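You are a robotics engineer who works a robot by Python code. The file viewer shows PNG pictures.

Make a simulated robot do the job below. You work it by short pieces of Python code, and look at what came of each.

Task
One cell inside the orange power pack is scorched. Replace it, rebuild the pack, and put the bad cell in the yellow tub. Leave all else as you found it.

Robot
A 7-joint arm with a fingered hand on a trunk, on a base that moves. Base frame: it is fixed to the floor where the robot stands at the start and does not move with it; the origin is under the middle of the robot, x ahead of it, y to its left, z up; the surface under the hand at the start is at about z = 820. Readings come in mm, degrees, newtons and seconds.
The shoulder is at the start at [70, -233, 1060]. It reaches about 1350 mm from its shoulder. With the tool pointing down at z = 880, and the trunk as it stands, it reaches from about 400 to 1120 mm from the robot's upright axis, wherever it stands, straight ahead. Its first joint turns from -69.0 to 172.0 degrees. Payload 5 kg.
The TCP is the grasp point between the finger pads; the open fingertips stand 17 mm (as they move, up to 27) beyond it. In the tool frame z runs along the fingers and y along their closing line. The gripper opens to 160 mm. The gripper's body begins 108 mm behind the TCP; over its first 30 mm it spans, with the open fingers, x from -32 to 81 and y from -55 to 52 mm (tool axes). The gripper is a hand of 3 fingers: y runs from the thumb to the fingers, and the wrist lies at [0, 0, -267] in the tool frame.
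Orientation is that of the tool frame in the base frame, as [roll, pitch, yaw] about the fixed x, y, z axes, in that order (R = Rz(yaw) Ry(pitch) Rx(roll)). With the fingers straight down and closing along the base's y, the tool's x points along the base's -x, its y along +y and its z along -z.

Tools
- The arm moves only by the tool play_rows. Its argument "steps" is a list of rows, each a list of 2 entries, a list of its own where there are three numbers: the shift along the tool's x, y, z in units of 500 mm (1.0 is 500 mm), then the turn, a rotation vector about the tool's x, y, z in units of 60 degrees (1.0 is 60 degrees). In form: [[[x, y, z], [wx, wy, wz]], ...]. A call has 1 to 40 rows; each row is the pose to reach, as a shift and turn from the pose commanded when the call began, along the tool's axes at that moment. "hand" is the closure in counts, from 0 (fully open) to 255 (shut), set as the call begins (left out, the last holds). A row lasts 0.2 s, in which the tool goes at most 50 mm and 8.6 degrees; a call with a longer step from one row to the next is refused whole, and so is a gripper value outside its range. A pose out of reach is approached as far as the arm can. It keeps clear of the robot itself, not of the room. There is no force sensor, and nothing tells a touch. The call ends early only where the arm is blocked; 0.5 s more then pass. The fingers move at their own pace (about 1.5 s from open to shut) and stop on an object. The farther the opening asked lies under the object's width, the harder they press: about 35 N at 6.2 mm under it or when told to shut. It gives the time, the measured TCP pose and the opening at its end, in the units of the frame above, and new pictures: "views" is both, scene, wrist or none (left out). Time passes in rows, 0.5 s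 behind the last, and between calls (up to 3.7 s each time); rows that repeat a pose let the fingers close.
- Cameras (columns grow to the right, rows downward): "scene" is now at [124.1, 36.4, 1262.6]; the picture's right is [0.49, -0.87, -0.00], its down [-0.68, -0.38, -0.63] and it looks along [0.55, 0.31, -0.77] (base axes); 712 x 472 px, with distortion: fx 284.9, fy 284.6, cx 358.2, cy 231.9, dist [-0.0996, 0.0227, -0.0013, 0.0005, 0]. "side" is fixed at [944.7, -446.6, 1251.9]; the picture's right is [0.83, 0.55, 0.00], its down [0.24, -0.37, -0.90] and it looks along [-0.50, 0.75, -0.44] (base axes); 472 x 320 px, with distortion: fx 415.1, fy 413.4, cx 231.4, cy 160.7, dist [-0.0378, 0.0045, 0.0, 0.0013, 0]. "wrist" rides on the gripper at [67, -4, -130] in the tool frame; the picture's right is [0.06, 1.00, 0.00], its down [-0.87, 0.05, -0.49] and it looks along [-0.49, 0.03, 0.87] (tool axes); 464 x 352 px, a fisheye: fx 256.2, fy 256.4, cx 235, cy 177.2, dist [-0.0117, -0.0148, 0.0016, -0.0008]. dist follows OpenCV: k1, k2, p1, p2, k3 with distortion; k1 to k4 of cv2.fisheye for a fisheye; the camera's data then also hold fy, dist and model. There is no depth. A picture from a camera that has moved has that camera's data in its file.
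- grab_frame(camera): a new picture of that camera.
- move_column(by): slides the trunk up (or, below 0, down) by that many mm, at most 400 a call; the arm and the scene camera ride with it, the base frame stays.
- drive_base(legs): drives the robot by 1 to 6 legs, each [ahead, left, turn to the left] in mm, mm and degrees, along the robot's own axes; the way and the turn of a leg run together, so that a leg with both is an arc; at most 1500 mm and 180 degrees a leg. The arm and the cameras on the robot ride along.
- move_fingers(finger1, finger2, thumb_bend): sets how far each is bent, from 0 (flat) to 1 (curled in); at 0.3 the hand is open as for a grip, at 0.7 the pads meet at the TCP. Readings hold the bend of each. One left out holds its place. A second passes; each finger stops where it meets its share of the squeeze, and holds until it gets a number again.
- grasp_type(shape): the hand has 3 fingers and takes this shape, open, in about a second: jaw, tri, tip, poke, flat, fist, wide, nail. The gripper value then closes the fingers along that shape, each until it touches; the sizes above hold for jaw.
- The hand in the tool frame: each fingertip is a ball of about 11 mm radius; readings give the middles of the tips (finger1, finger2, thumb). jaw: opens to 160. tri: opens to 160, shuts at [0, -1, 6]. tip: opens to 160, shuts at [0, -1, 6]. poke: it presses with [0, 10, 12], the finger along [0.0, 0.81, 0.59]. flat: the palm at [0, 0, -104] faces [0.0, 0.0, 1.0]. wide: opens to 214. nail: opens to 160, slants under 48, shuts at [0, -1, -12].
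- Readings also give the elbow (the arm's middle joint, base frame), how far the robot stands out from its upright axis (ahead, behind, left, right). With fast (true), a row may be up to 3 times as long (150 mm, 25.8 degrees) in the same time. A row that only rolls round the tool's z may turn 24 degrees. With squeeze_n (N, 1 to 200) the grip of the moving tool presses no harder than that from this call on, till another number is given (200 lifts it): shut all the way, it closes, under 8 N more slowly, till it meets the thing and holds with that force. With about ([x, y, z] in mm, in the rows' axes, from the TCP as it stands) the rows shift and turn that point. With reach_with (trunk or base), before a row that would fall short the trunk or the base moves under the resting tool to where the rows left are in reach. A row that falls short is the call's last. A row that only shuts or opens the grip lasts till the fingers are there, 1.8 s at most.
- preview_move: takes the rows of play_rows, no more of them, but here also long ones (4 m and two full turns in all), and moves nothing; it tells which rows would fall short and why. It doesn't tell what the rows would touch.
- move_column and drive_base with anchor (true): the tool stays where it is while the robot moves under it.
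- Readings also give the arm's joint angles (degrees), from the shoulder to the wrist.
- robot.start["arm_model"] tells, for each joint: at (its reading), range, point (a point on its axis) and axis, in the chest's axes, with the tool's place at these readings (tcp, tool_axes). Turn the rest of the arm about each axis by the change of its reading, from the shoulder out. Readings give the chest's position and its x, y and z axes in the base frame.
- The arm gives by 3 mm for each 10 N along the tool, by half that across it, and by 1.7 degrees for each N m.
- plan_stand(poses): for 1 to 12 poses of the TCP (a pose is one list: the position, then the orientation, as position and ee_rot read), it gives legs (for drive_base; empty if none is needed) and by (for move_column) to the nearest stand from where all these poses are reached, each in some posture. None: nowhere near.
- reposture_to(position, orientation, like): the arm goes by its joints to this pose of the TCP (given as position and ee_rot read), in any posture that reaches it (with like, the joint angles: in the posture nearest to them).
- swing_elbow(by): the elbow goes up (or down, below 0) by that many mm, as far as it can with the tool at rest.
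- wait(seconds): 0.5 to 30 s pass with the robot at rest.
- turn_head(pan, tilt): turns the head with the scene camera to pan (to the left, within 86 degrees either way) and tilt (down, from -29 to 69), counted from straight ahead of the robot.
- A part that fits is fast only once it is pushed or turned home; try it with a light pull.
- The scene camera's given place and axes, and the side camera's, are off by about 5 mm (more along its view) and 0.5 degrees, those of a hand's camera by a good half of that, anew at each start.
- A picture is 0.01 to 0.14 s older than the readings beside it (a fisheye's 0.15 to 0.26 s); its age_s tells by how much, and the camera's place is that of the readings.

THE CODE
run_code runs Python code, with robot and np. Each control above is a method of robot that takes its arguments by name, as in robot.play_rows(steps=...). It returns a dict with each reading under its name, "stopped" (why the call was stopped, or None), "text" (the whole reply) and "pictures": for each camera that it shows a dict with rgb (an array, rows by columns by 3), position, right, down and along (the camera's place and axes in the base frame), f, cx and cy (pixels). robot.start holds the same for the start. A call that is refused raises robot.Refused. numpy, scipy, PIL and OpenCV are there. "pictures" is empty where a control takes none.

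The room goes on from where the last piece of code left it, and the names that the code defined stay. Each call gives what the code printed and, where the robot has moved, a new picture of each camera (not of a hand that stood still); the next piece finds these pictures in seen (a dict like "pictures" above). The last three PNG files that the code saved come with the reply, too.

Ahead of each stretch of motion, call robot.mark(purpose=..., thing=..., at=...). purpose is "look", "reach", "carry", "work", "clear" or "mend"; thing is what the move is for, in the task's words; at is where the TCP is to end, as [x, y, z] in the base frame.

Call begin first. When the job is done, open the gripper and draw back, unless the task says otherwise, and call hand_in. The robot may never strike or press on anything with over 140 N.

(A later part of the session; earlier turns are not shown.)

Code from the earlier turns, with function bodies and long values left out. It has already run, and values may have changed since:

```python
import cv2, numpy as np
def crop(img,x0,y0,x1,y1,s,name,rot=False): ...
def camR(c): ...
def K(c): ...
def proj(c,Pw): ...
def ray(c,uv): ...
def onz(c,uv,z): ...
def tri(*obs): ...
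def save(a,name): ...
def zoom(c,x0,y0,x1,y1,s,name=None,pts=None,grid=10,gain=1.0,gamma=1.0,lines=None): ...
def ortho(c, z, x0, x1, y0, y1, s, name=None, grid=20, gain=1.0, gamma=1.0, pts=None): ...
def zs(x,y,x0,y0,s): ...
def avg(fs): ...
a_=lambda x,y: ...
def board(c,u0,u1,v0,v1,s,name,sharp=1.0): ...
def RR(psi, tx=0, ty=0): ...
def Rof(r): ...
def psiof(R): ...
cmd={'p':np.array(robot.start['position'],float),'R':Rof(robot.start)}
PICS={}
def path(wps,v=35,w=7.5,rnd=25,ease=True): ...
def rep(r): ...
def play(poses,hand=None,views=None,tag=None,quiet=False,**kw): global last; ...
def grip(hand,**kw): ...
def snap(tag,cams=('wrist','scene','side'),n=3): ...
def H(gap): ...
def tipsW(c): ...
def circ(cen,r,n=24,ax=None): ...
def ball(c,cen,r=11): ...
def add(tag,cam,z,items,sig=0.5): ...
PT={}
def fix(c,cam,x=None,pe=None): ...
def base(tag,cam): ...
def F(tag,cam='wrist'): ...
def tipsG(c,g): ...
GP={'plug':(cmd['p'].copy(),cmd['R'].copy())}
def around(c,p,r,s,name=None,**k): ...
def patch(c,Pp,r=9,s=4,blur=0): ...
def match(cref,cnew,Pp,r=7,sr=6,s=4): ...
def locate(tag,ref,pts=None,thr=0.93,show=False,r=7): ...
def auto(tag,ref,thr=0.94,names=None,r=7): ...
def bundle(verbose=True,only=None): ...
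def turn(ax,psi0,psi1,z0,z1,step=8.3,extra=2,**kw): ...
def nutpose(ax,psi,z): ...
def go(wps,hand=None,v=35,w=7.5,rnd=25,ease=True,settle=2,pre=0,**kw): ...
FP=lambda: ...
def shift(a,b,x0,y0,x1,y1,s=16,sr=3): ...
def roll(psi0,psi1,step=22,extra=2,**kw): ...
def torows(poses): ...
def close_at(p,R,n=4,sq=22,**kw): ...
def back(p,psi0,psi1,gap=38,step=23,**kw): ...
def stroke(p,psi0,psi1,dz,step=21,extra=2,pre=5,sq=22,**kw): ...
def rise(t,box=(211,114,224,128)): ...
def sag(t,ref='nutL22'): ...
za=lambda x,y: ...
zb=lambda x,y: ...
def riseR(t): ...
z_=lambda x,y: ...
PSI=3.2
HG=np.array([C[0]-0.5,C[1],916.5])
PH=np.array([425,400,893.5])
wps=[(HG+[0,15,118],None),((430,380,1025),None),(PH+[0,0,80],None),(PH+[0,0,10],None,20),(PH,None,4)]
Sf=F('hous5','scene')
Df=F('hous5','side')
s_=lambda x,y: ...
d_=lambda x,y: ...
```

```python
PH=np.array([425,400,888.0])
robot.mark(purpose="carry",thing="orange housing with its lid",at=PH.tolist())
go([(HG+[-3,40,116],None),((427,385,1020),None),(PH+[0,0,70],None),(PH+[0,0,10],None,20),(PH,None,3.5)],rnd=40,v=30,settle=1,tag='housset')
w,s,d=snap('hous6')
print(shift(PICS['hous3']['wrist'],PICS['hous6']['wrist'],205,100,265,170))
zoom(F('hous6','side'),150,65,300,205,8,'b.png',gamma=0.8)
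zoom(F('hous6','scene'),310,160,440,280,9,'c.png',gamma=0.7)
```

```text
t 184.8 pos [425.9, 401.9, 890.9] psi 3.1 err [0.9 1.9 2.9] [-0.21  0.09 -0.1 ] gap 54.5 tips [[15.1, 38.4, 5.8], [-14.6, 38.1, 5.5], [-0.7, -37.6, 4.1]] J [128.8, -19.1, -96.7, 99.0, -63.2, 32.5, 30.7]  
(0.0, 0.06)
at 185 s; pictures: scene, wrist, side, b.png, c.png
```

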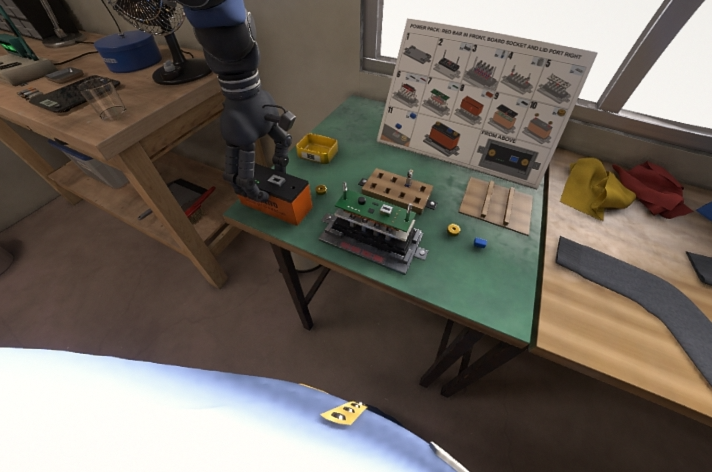

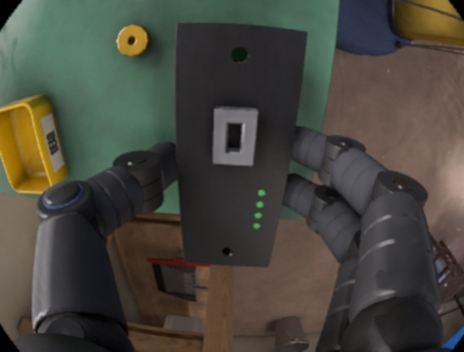

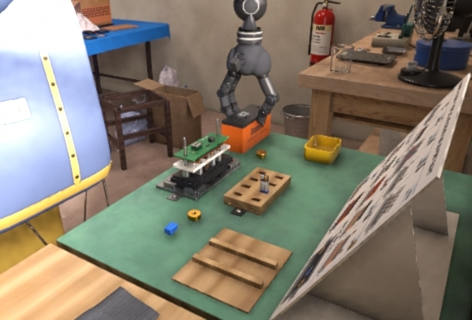

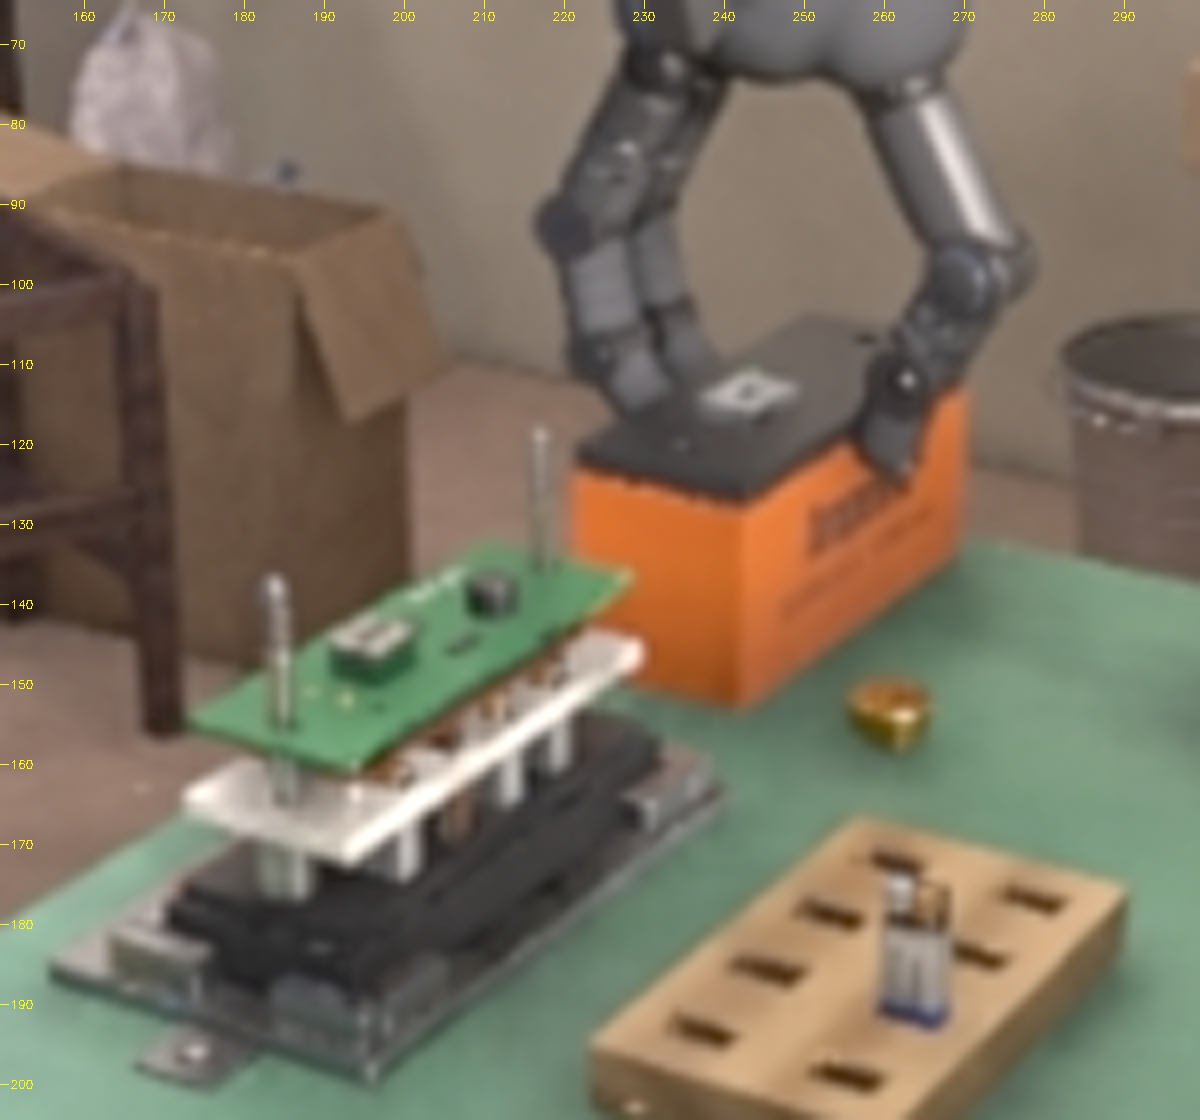

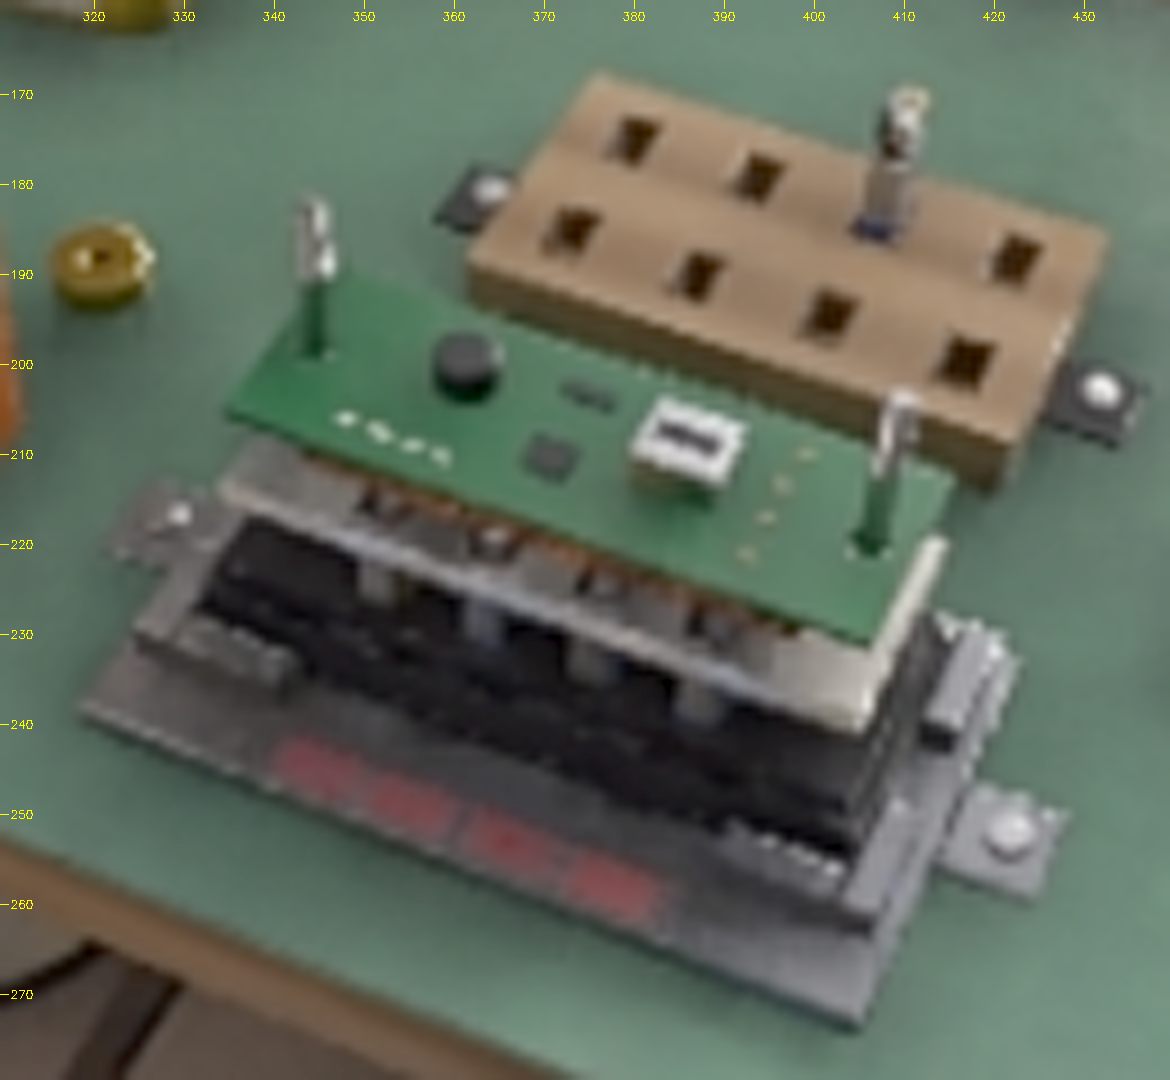

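```python
robot.mark(purpose="clear",thing="orange housing with its lid",at=[425,400,945])
p=cmd['p'].copy(); R=cmd['R']
play([(p+[0,0,z],R) for z in [1.2,1.5,2,8,22,38]],hand=H(76),tag='relH')
w,s,d=snap('hous7')
robot.mark(purpose="reach",thing="green board of the power pack",at=[454,178,900.5])
go([((426,395,975),None),((450,200,985),None),((453.6,178.3,975),None),((453.6,178.3,935),RR(3.4),15)],hand=H(70),rnd=30,tag='overB')
w,s,d=snap('brd1')
zoom(F('brd1'),150,0,330,290,4,'a.png',gamma=0.7,pts=list(PT.values()))
ortho(F('brd1'),895.5,410,500,90,270,7,'b.png',grid=10,gamma=0.8)
```

```text
t 187.1 pos [422.6, 401.6, 926.3] psi 3.2 err [-2.4  1.6  0.3] [-0.2  -0.01 -0.  ] gap 75.3 tips [[15.8, 48.4, 6.2], [-15.1, 47.8, 6.1], [-0.1, -49.8, 3.7]] J [131.3, -18.1, -95.1, 98.4, -64.1, 35.4, 29.9]  
t 190.7 pos [453.8, 181.1, 936.7] psi 3.2 err [0.2 2.8 1.7] [-0.21  0.09 -0.2 ] gap 70.1 tips [[15.1, 45.3, 6.1], [-15.5, 46.0, 5.7], [0.8, -46.7, 4.4]] J [129.9, 4.1, -96.0, 121.4, -65.1, 31.8, 29.2]
at 191 s; pictures: scene, wrist, side, a.png, b.png
```

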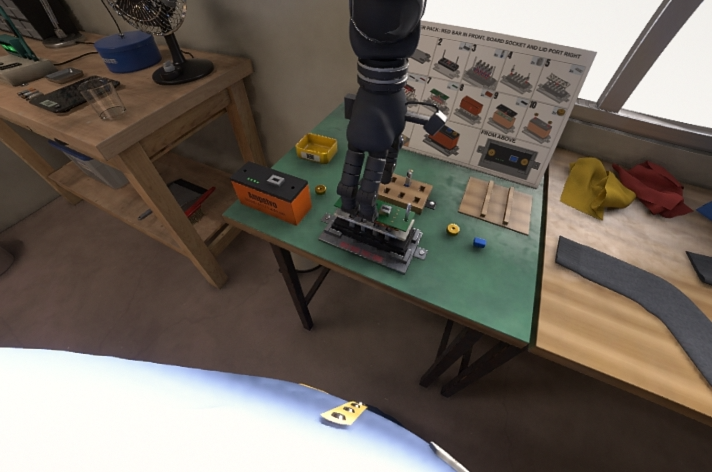

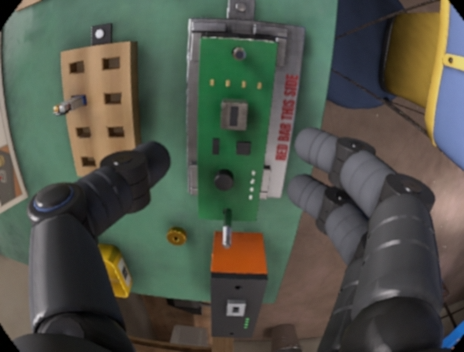

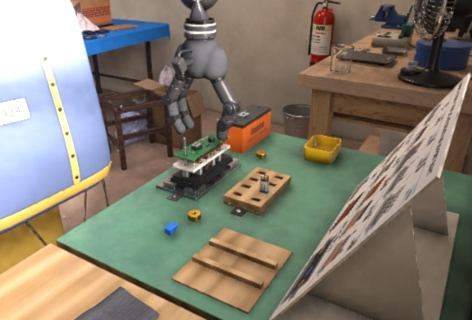

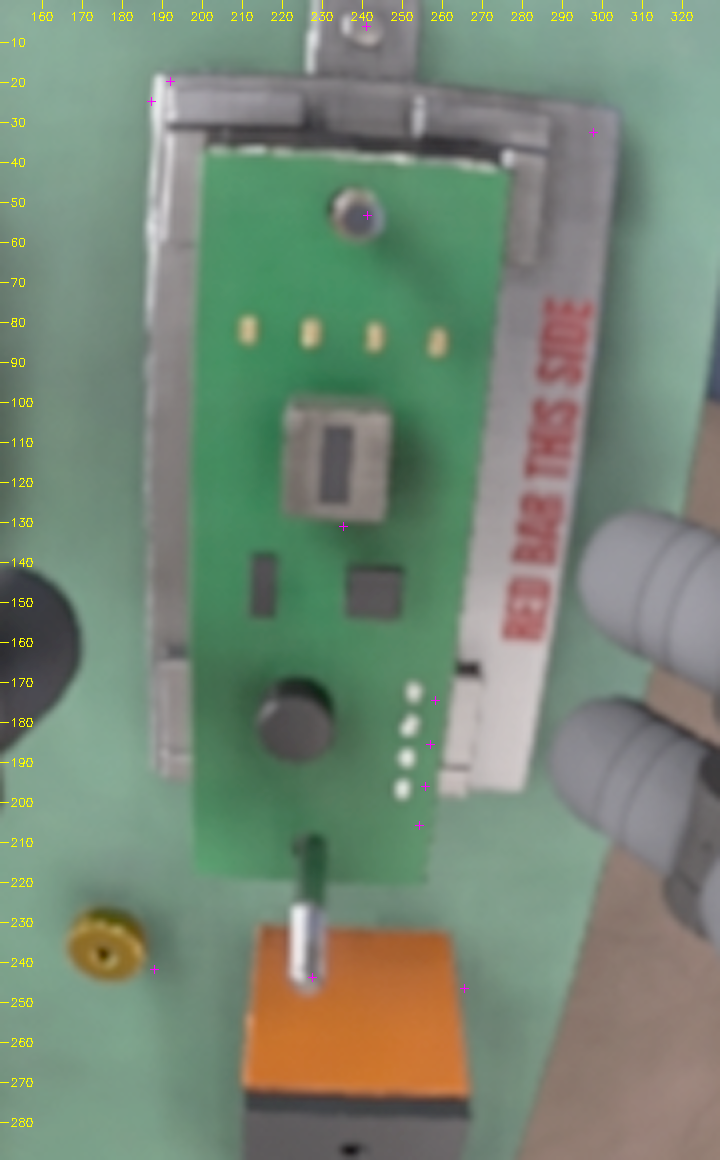

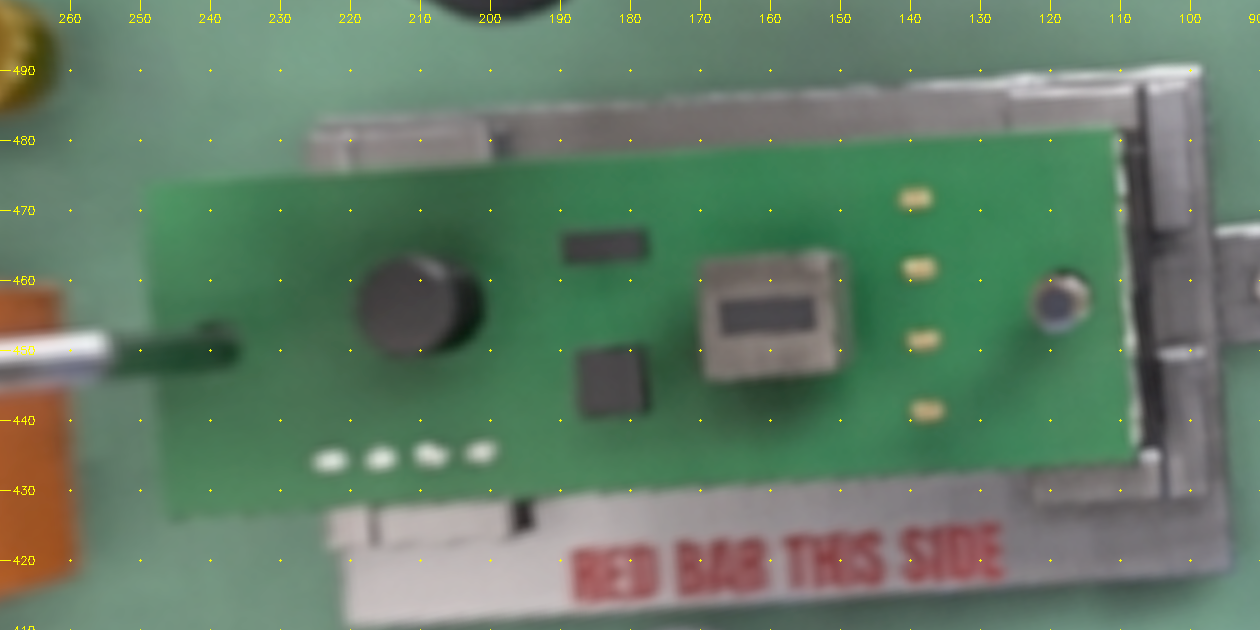

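```python
BG=np.array([453.2,178.3,899.6]); RB=RR(3.3,-1.2)
go([(BG+[0,0,10],RB,12),(BG,None,5)],hand=H(64),rnd=0,settle=1,tag='brddown')
w,s,d=snap('brd2')
close_at(BG,RB,n=5,sq=10,tag='brdgrip')
w,s,d=snap('brd3')
save(np.hstack([zoom(F(t),150,0,330,290,4,gamma=0.7,grid=20) for t in ['brd2','brd3']]),'a.png')
zoom(F('brd3','side'),160,110,245,185,12,'b.png',gamma=0.8)
```

```text
t 192.0 pos [453.3, 181.0, 901.1] psi 3.1 err [0.1 2.7 1.5] [-0.19 -0.21 -0.2 ] gap 64.5 tips [[14.6, 43.1, 5.6], [-14.9, 42.8, 7.1], [-0.3, -43.6, 4.5]] J [127.0, 3.4, -97.5, 122.1, -64.5, 29.1, 29.7]  
t 194.2 pos [453.3, 180.9, 901.4] psi 3.1 err [0.1 2.6 1.8] [-0.19 -0.21 -0.2 ] gap 43.4 tips [[16.2, 32.0, 5.7], [-15.6, 32.2, 5.9], [0.2, -34.2, 4.5]] J [127.1, 3.4, -97.5, 122.1, -64.5, 29.1, 29.7]
at 194 s; pictures: scene, wrist, side, a.png, b.png
```

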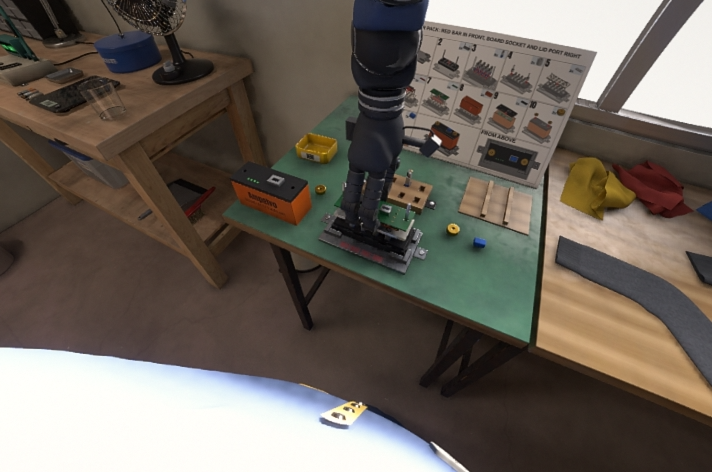

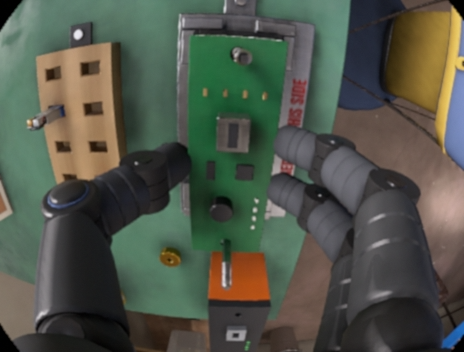

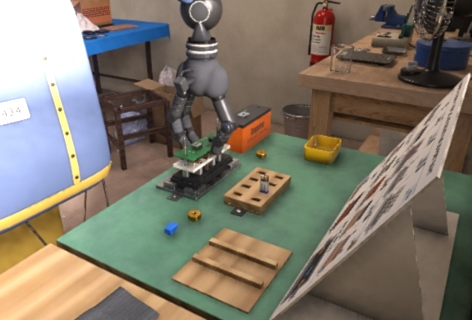

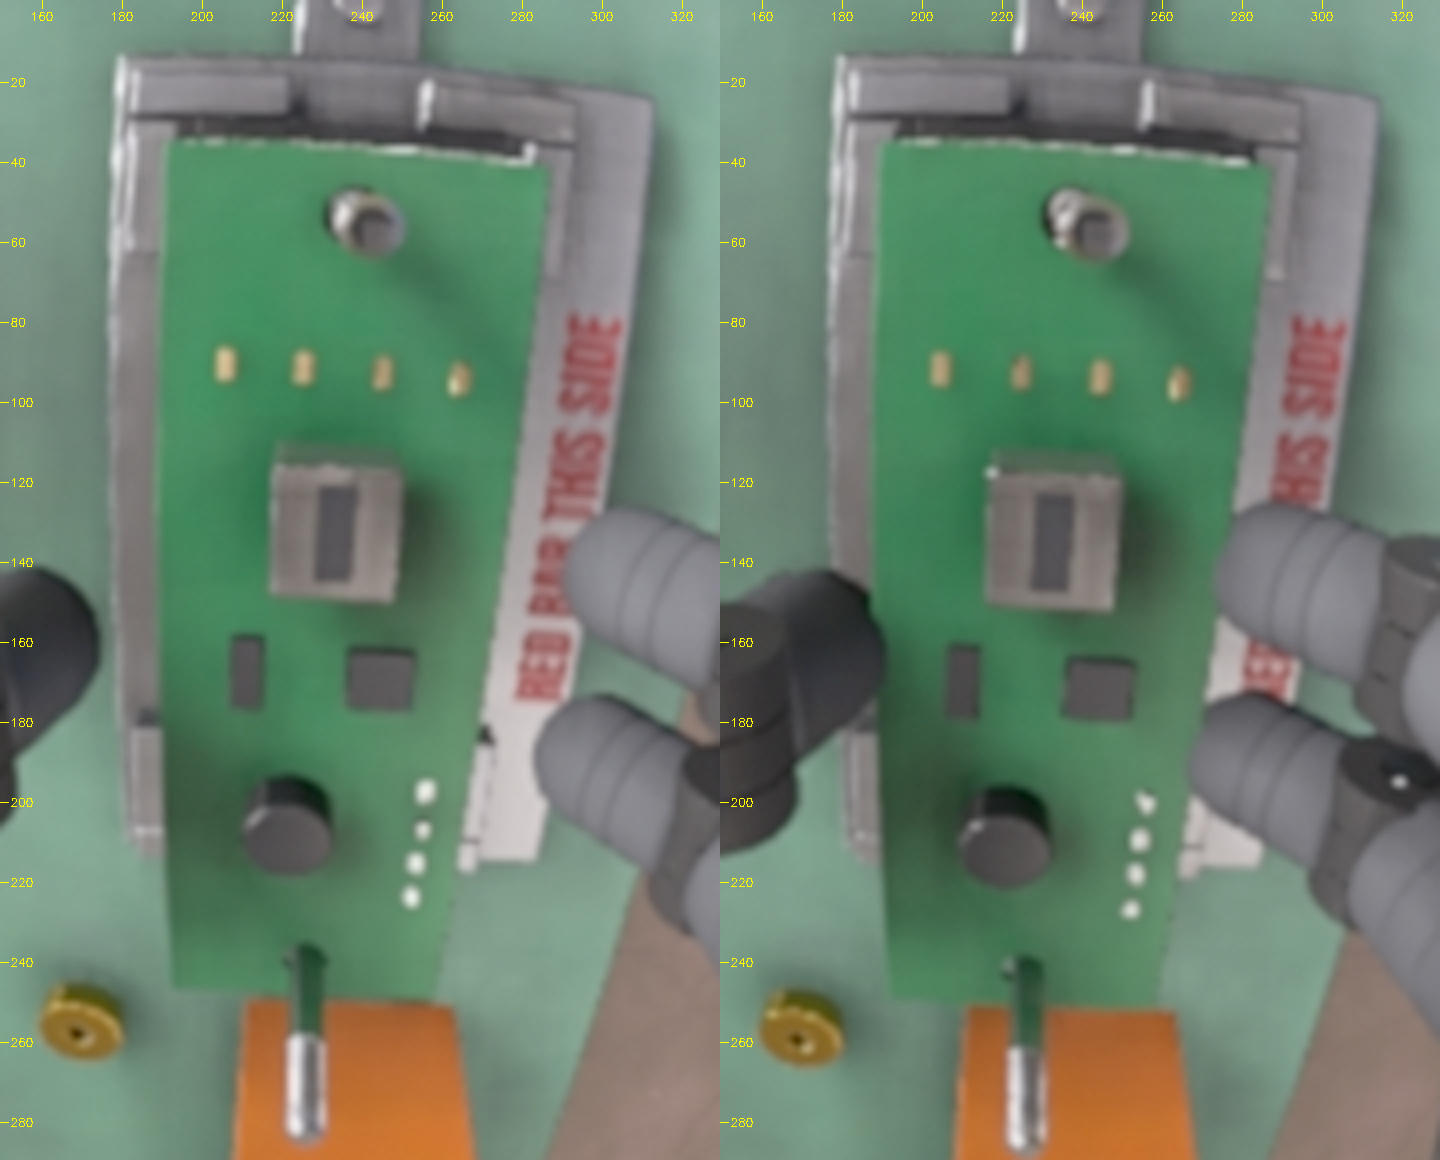

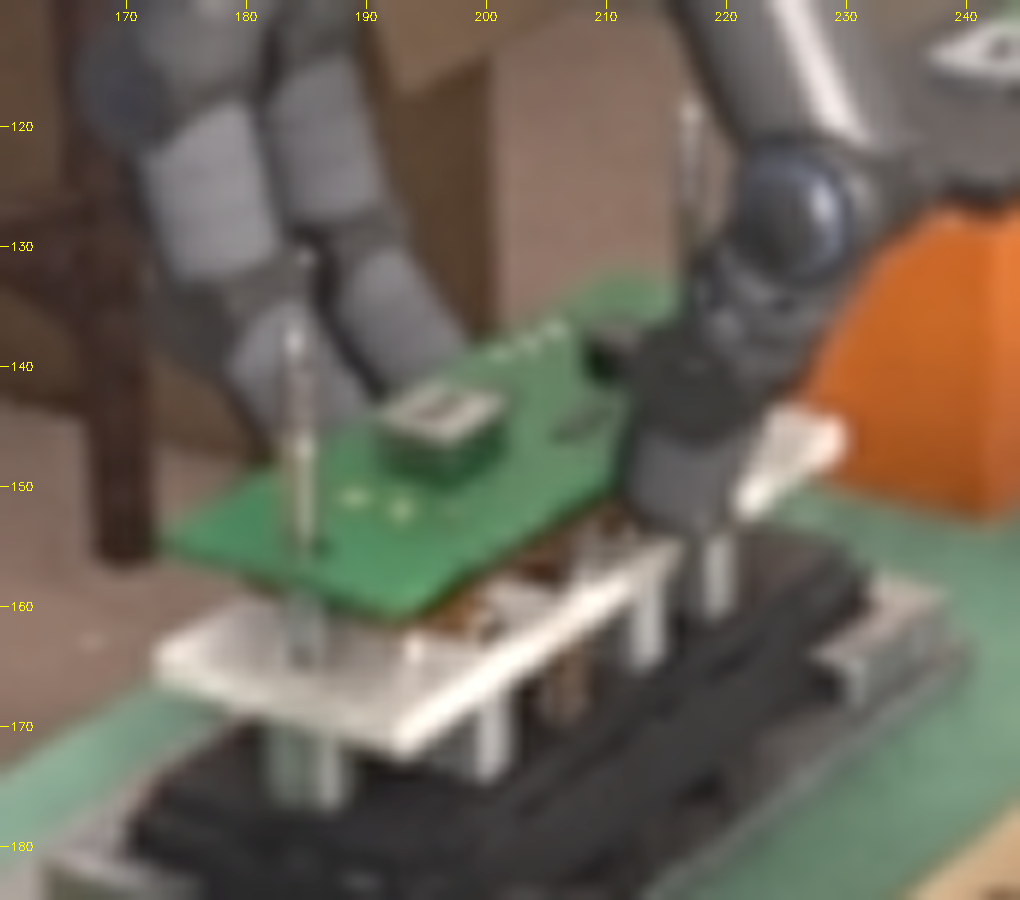

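```python
GP['brd']=(BG.copy(),RB)
robot.mark(purpose="carry",thing="green board of the power pack",at=[630,-27,840])
go([(BG+[0,0,12],None,3.5)],settle=2,tag='brdup')
w,s,d=snap('brd4')
print(shift(PICS['brd3']['wrist'],PICS['brd4']['wrist'],200,80,270,185,sr=6))
save(np.hstack([zoom(F(t),150,0,330,290,4,gamma=0.7,grid=20) for t in ['brd3','brd4']]),'a.png')
zoom(F('brd4','side'),160,110,245,185,12,'b.png',gamma=0.8)
```

```text
t 195.6 pos [452.8, 179.8, 913.2] psi 3.1 err [-0.4  1.5  1.6] [-0.19 -0.21 -0.2 ] gap 43.6 tips [[16.2, 32.0, 5.7], [-15.6, 32.2, 5.9], [0.2, -34.2, 4.5]] J [128.1, 3.7, -97.1, 121.8, -64.5, 30.3, 29.5]  
(0.12, 0.0)
at 196 s; pictures: scene, wrist, side, a.png, b.png
```

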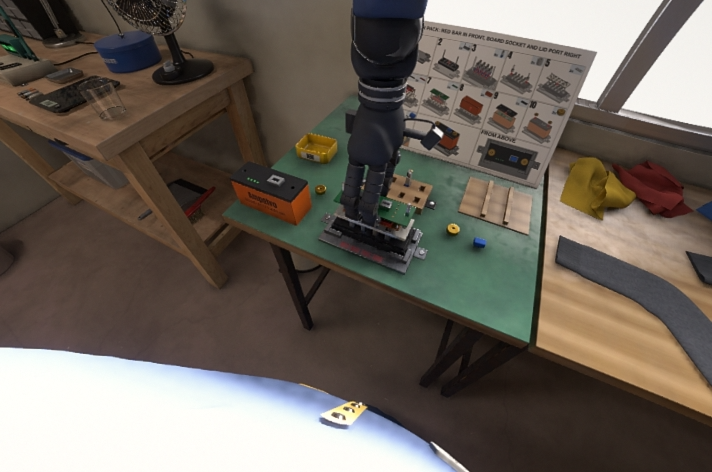

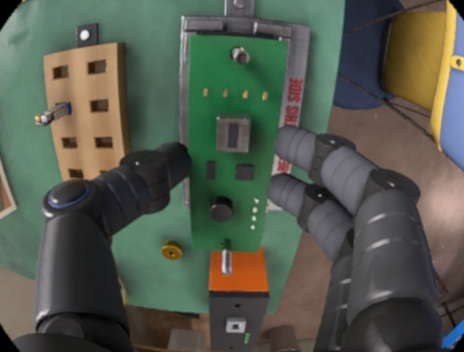

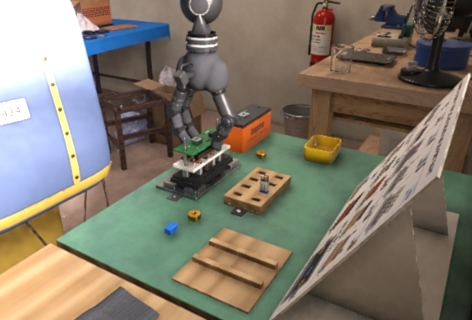

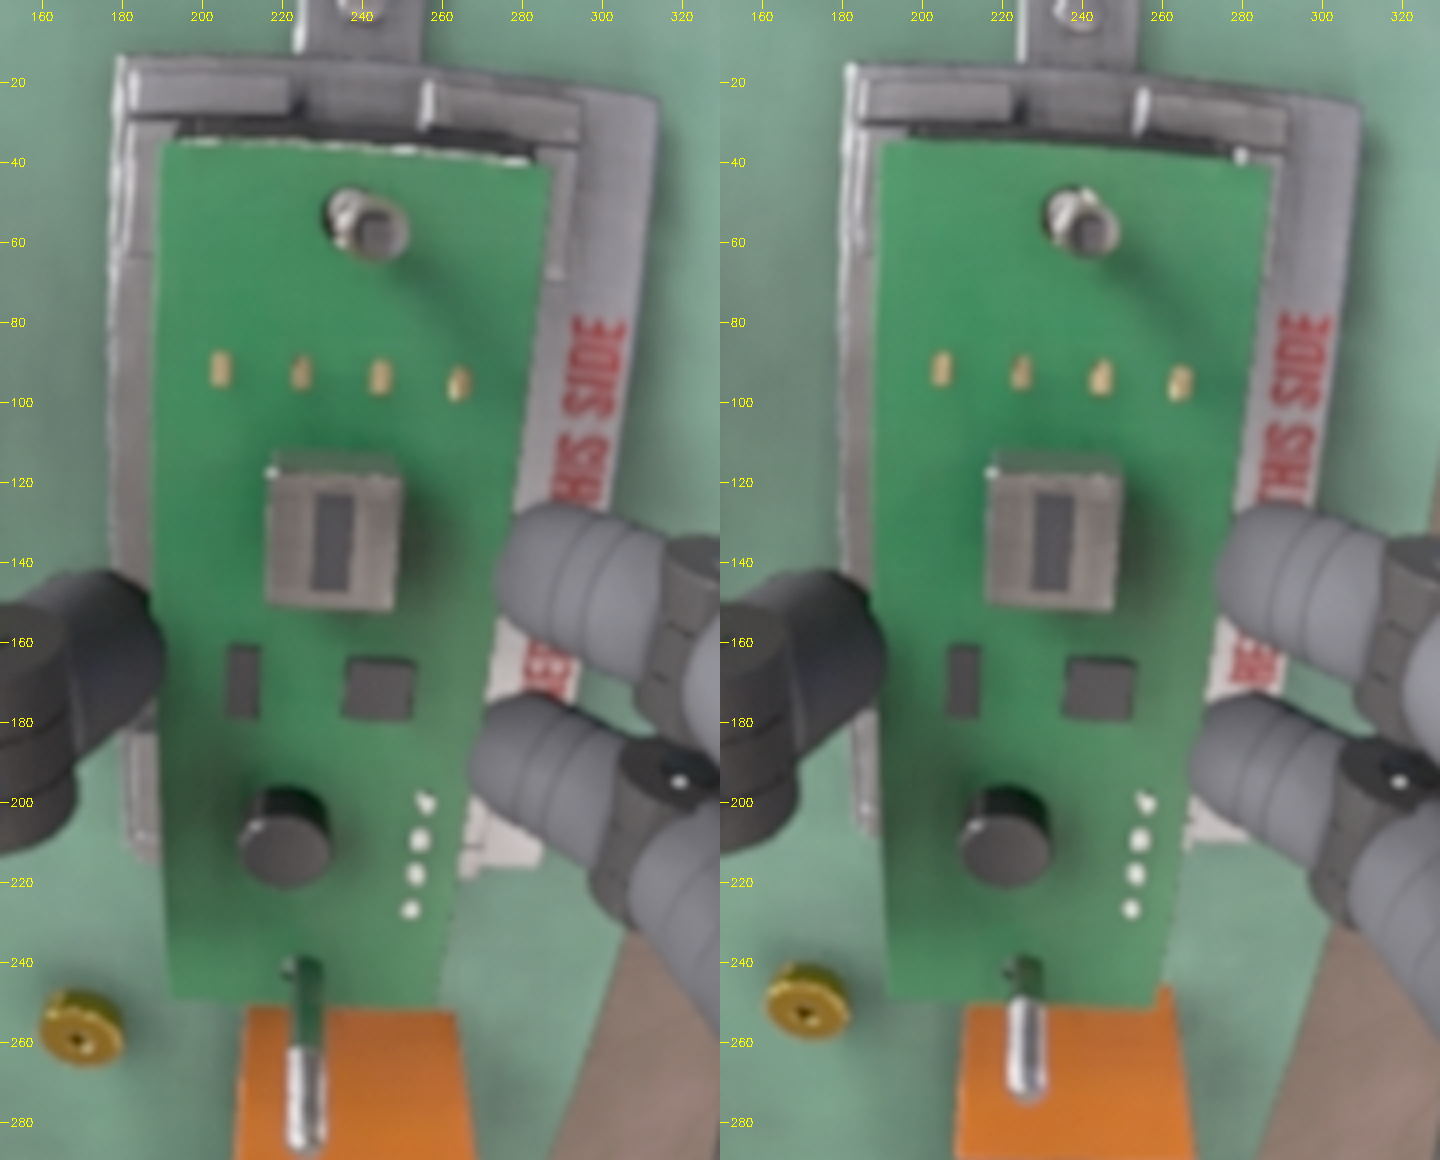

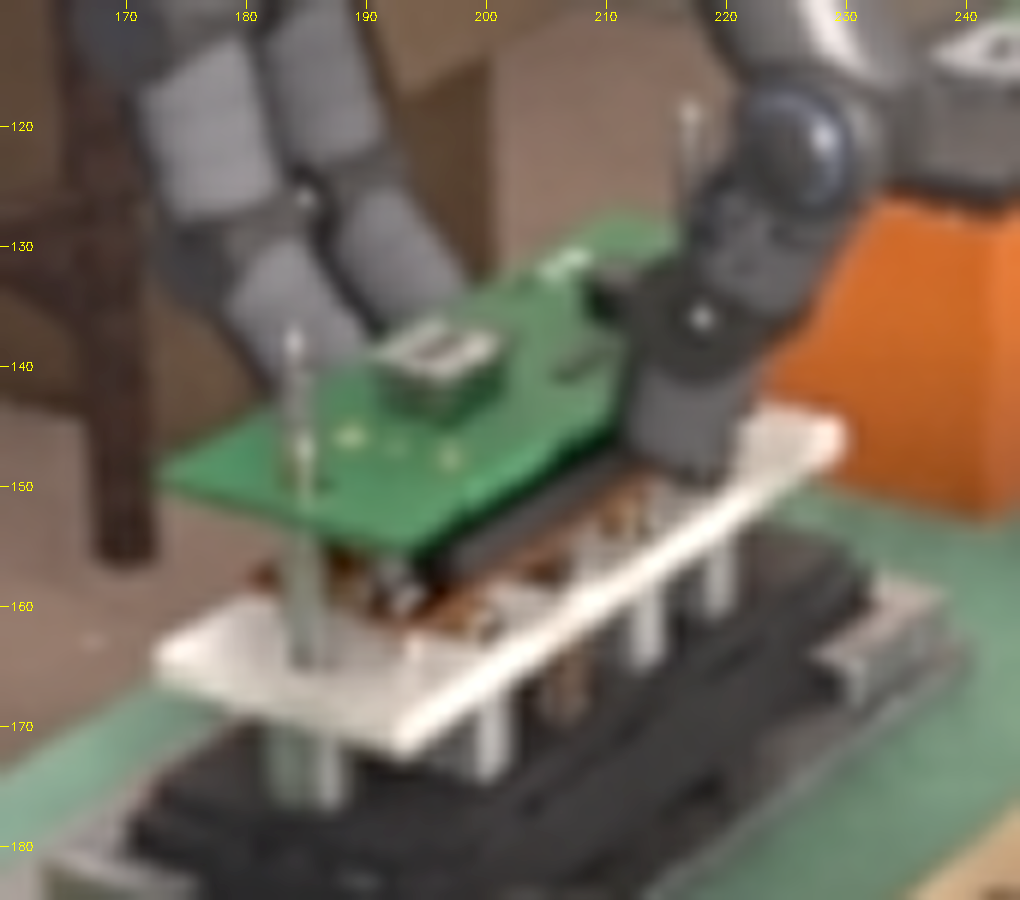

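```python
go([(BG+[0,0,46],None,7)],settle=2,tag='brdup2')
w,s,d=snap('brd5')
print(shift(PICS['brd3']['wrist'],PICS['brd5']['wrist'],200,80,270,185,sr=6))
PB=np.array([629.5,-27.5,840.0])
go([(BG+[0,0,75],None,20),((610,-5,960),None),(PB+[0,0,60],None),(PB+[0,0,10],None,20),(PB,None,3.5)],rnd=35,v=30,settle=2,tag='brdset')
w,s,d=snap('brd6')
print(shift(PICS['brd3']['wrist'],PICS['brd6']['wrist'],200,80,270,185,sr=6))
save(np.hstack([zoom(F(t),150,0,330,290,4,gamma=0.7,grid=20) for t in ['brd5','brd6']]),'a.png')
zoom(F('brd6','side'),160,110,300,310,6,'b.png',gamma=0.8)
zoom(F('brd6','scene'),315,170,435,280,10,'c.png',gamma=0.7)
```

```text
t 197.1 pos [453.3, 179.1, 946.2] psi 3.1 err [0.1 0.8 0.6] [-0.19 -0.21 -0.2 ] gap 43.6 tips [[16.2, 32.0, 5.7], [-15.6, 32.2, 5.9], [0.2, -34.2, 4.5]] J [130.1, 4.6, -95.2, 120.6, -65.8, 33.7, 28.3]  
(0.12, 0.0)
t 201.2 pos [629.2, -27.5, 842.6] psi 2.9 err [-0.3  0.   2.6] [-0.28 -0.42 -0.4 ] gap 43.6 tips [[16.2, 32.0, 5.7], [-15.6, 32.2, 5.9], [0.2, -34.2, 4.5]] J [124.1, 22.7, -114.4, 118.8, -66.4, 23.1, 0.9]  
(0.0, 0.0)
at 201 s; pictures: scene, wrist, side, a.png, b.png, c.png
```

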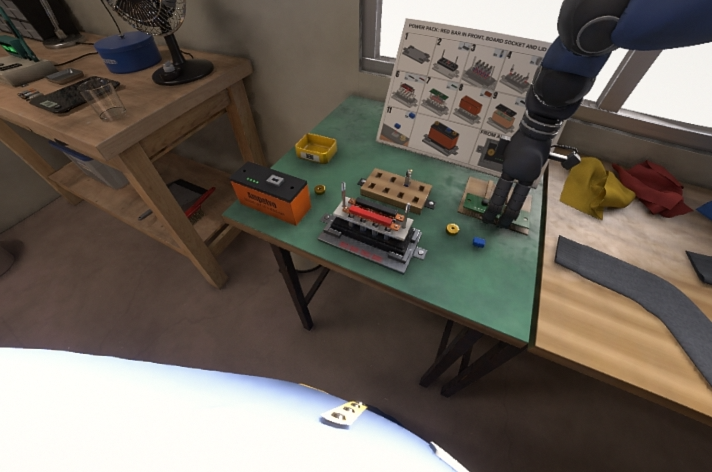

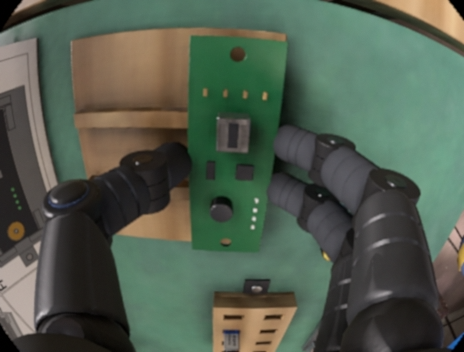

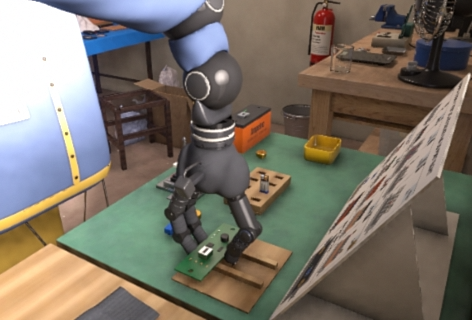

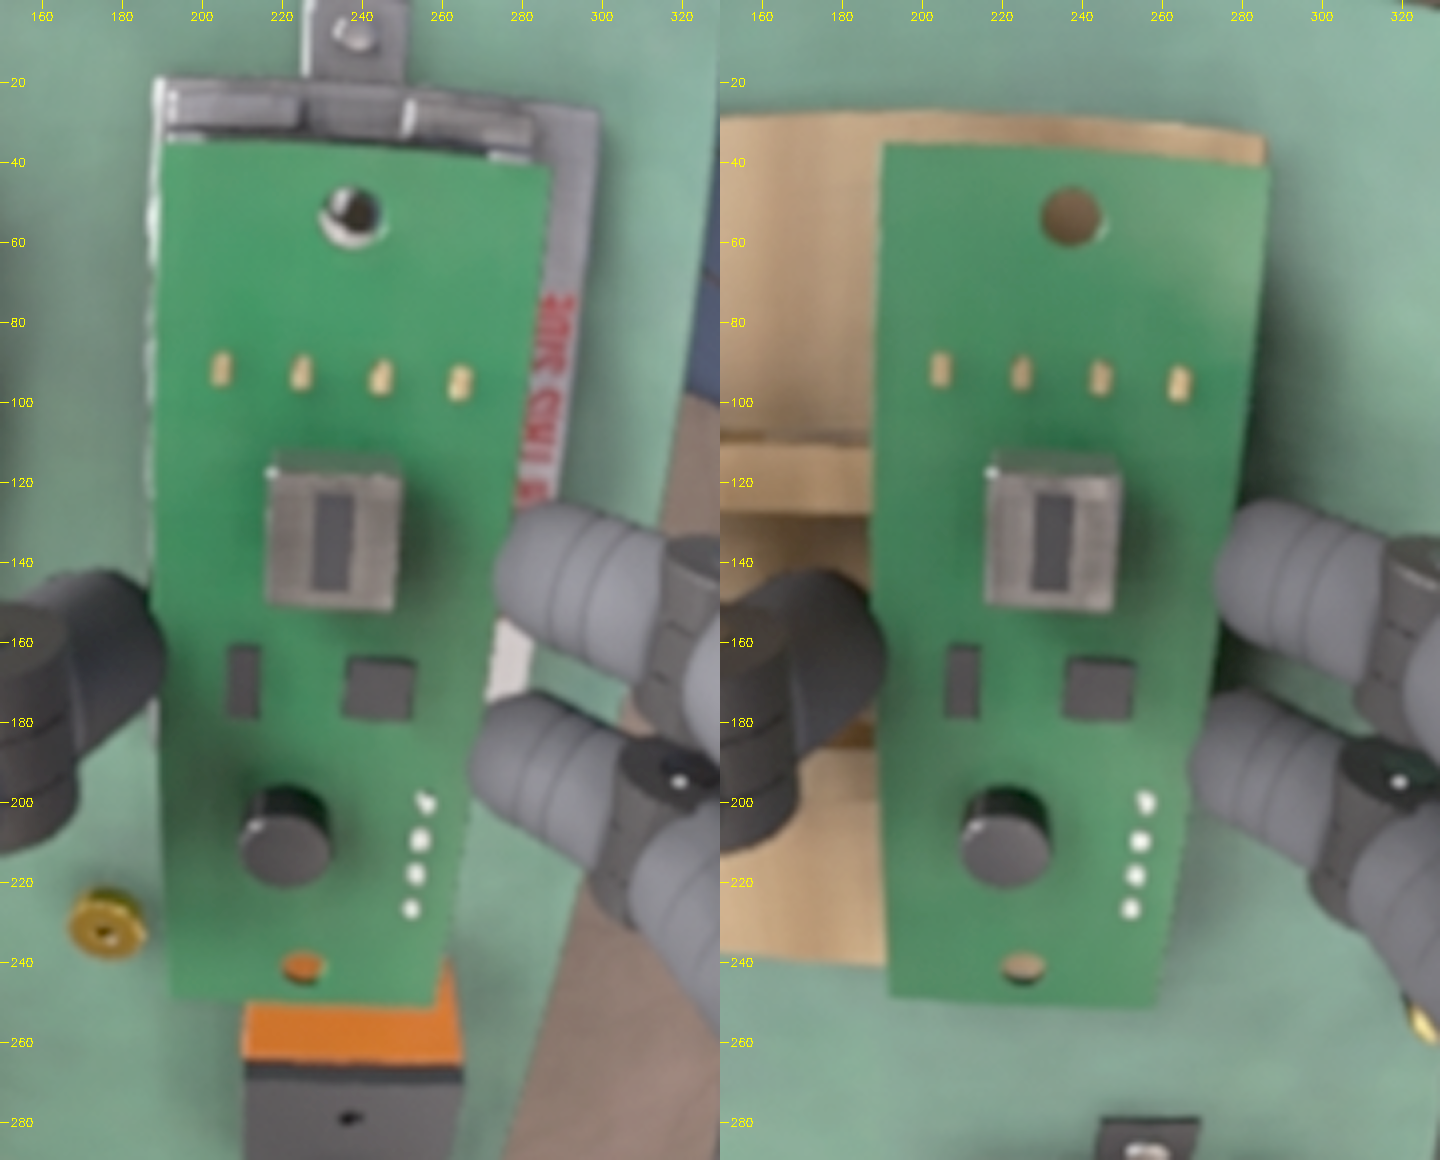

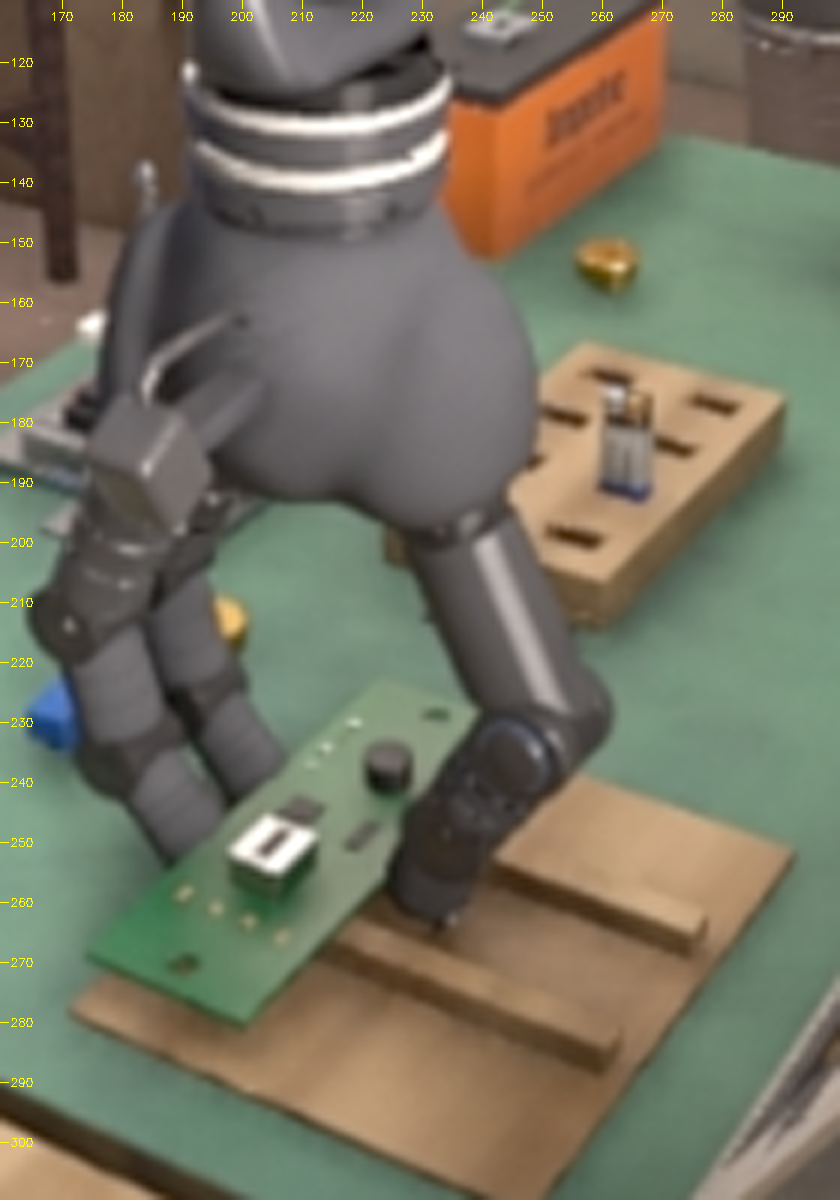

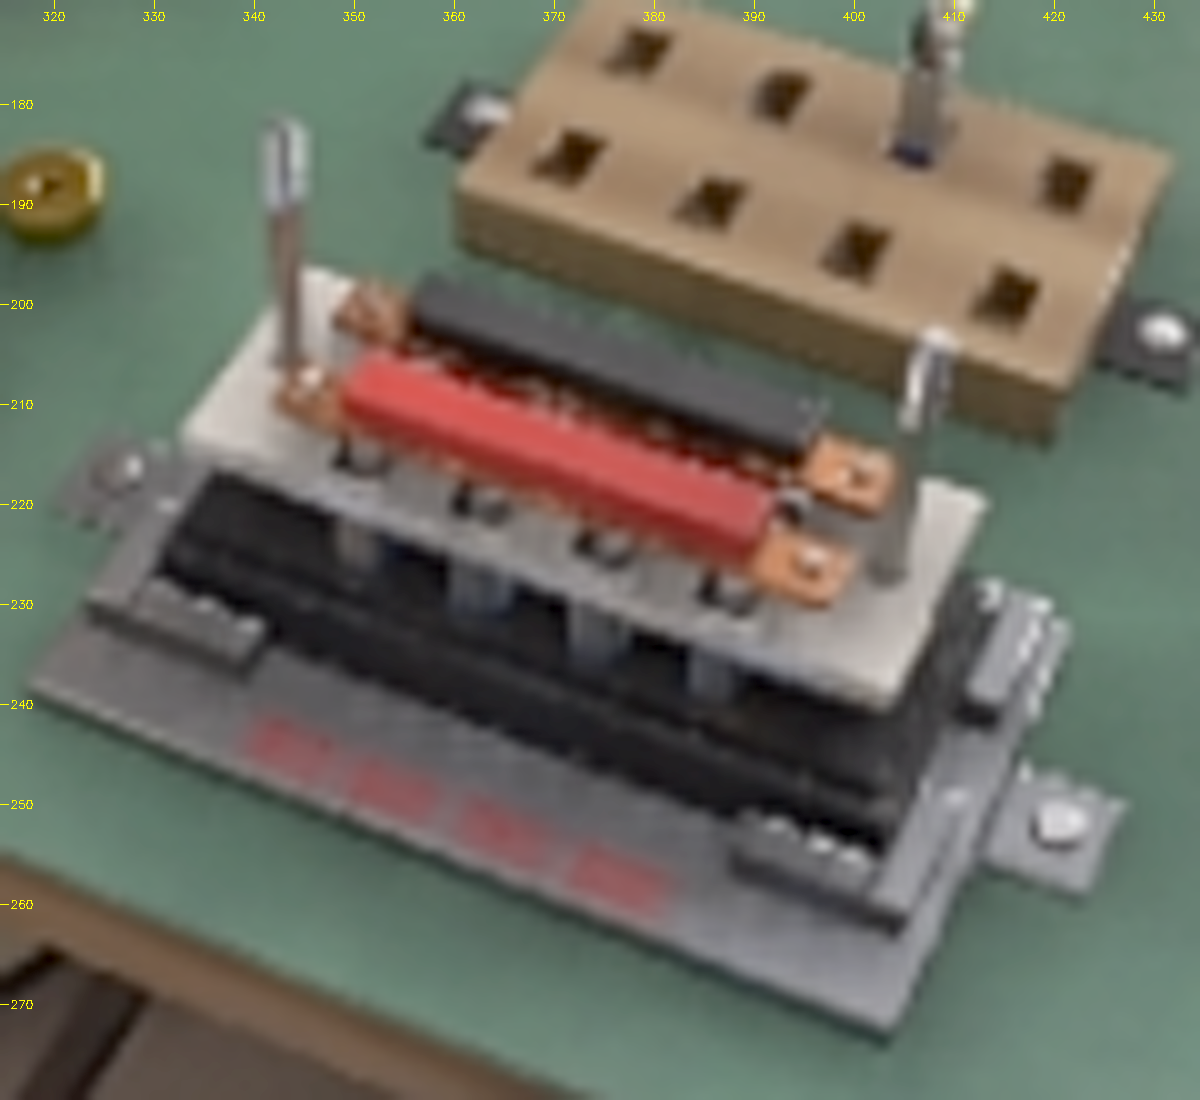

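```python
robot.mark(purpose="clear",thing="green board of the power pack",at=[629.5,-27.5,880])
p=cmd['p'].copy(); R=cmd['R']
play([(p+[0,0,z],R) for z in [1.2,1.5,2.0,7,20,34,40,40]],hand=H(62),tag='relB')
w,s,d=snap('brd7')
robot.mark(purpose="reach",thing="white cell frame with the two bars",at=[454,178,880])
go([((620,-15,950),RR(20)),((500,130,990),RR(140)),((455,177,975),RR(180)),((453.8,178.3,925),RR(183.3),15)],hand=H(70),rnd=30,w=14,v=30,fast=True,settle=3,tag='overF')
w,s,d=snap('frm1')
zoom(F('brd7'),130,0,330,290,3,'c.png',gamma=0.7,grid=20)
zoom(F('frm1'),170,20,310,260,5,'a.png',gamma=0.7)
ortho(F('frm1'),886,415,495,95,265,8,'b.png',grid=10,gamma=0.8)
```

```text
t 203.0 pos [630.0, -27.7, 880.4] psi 3.0 err [ 0.5 -0.2  0.4] [-0.18 -0.31 -0.3 ] gap 61.8 tips [[15.4, 40.5, 6.4], [-15.2, 41.3, 6.8], [-0.3, -43.2, 5.0]] J [126.5, 23.2, -112.7, 117.9, -68.3, 26.7, -0.1]  
t 207.4 pos [452.5, 178.9, 926.8] psi -177.0 err [-1.3  0.6  1.8] [-0.09 -0.11 -0.3 ] gap 69.8 tips [[15.6, 44.9, 6.8], [-15.6, 44.4, 5.5], [0.6, -46.7, 5.2]] J [140.5, 2.0, -107.3, 122.6, -48.4, 34.2, -147.3]
at 207 s; pictures: scene, wrist, side, c.png, a.png, b.png
```

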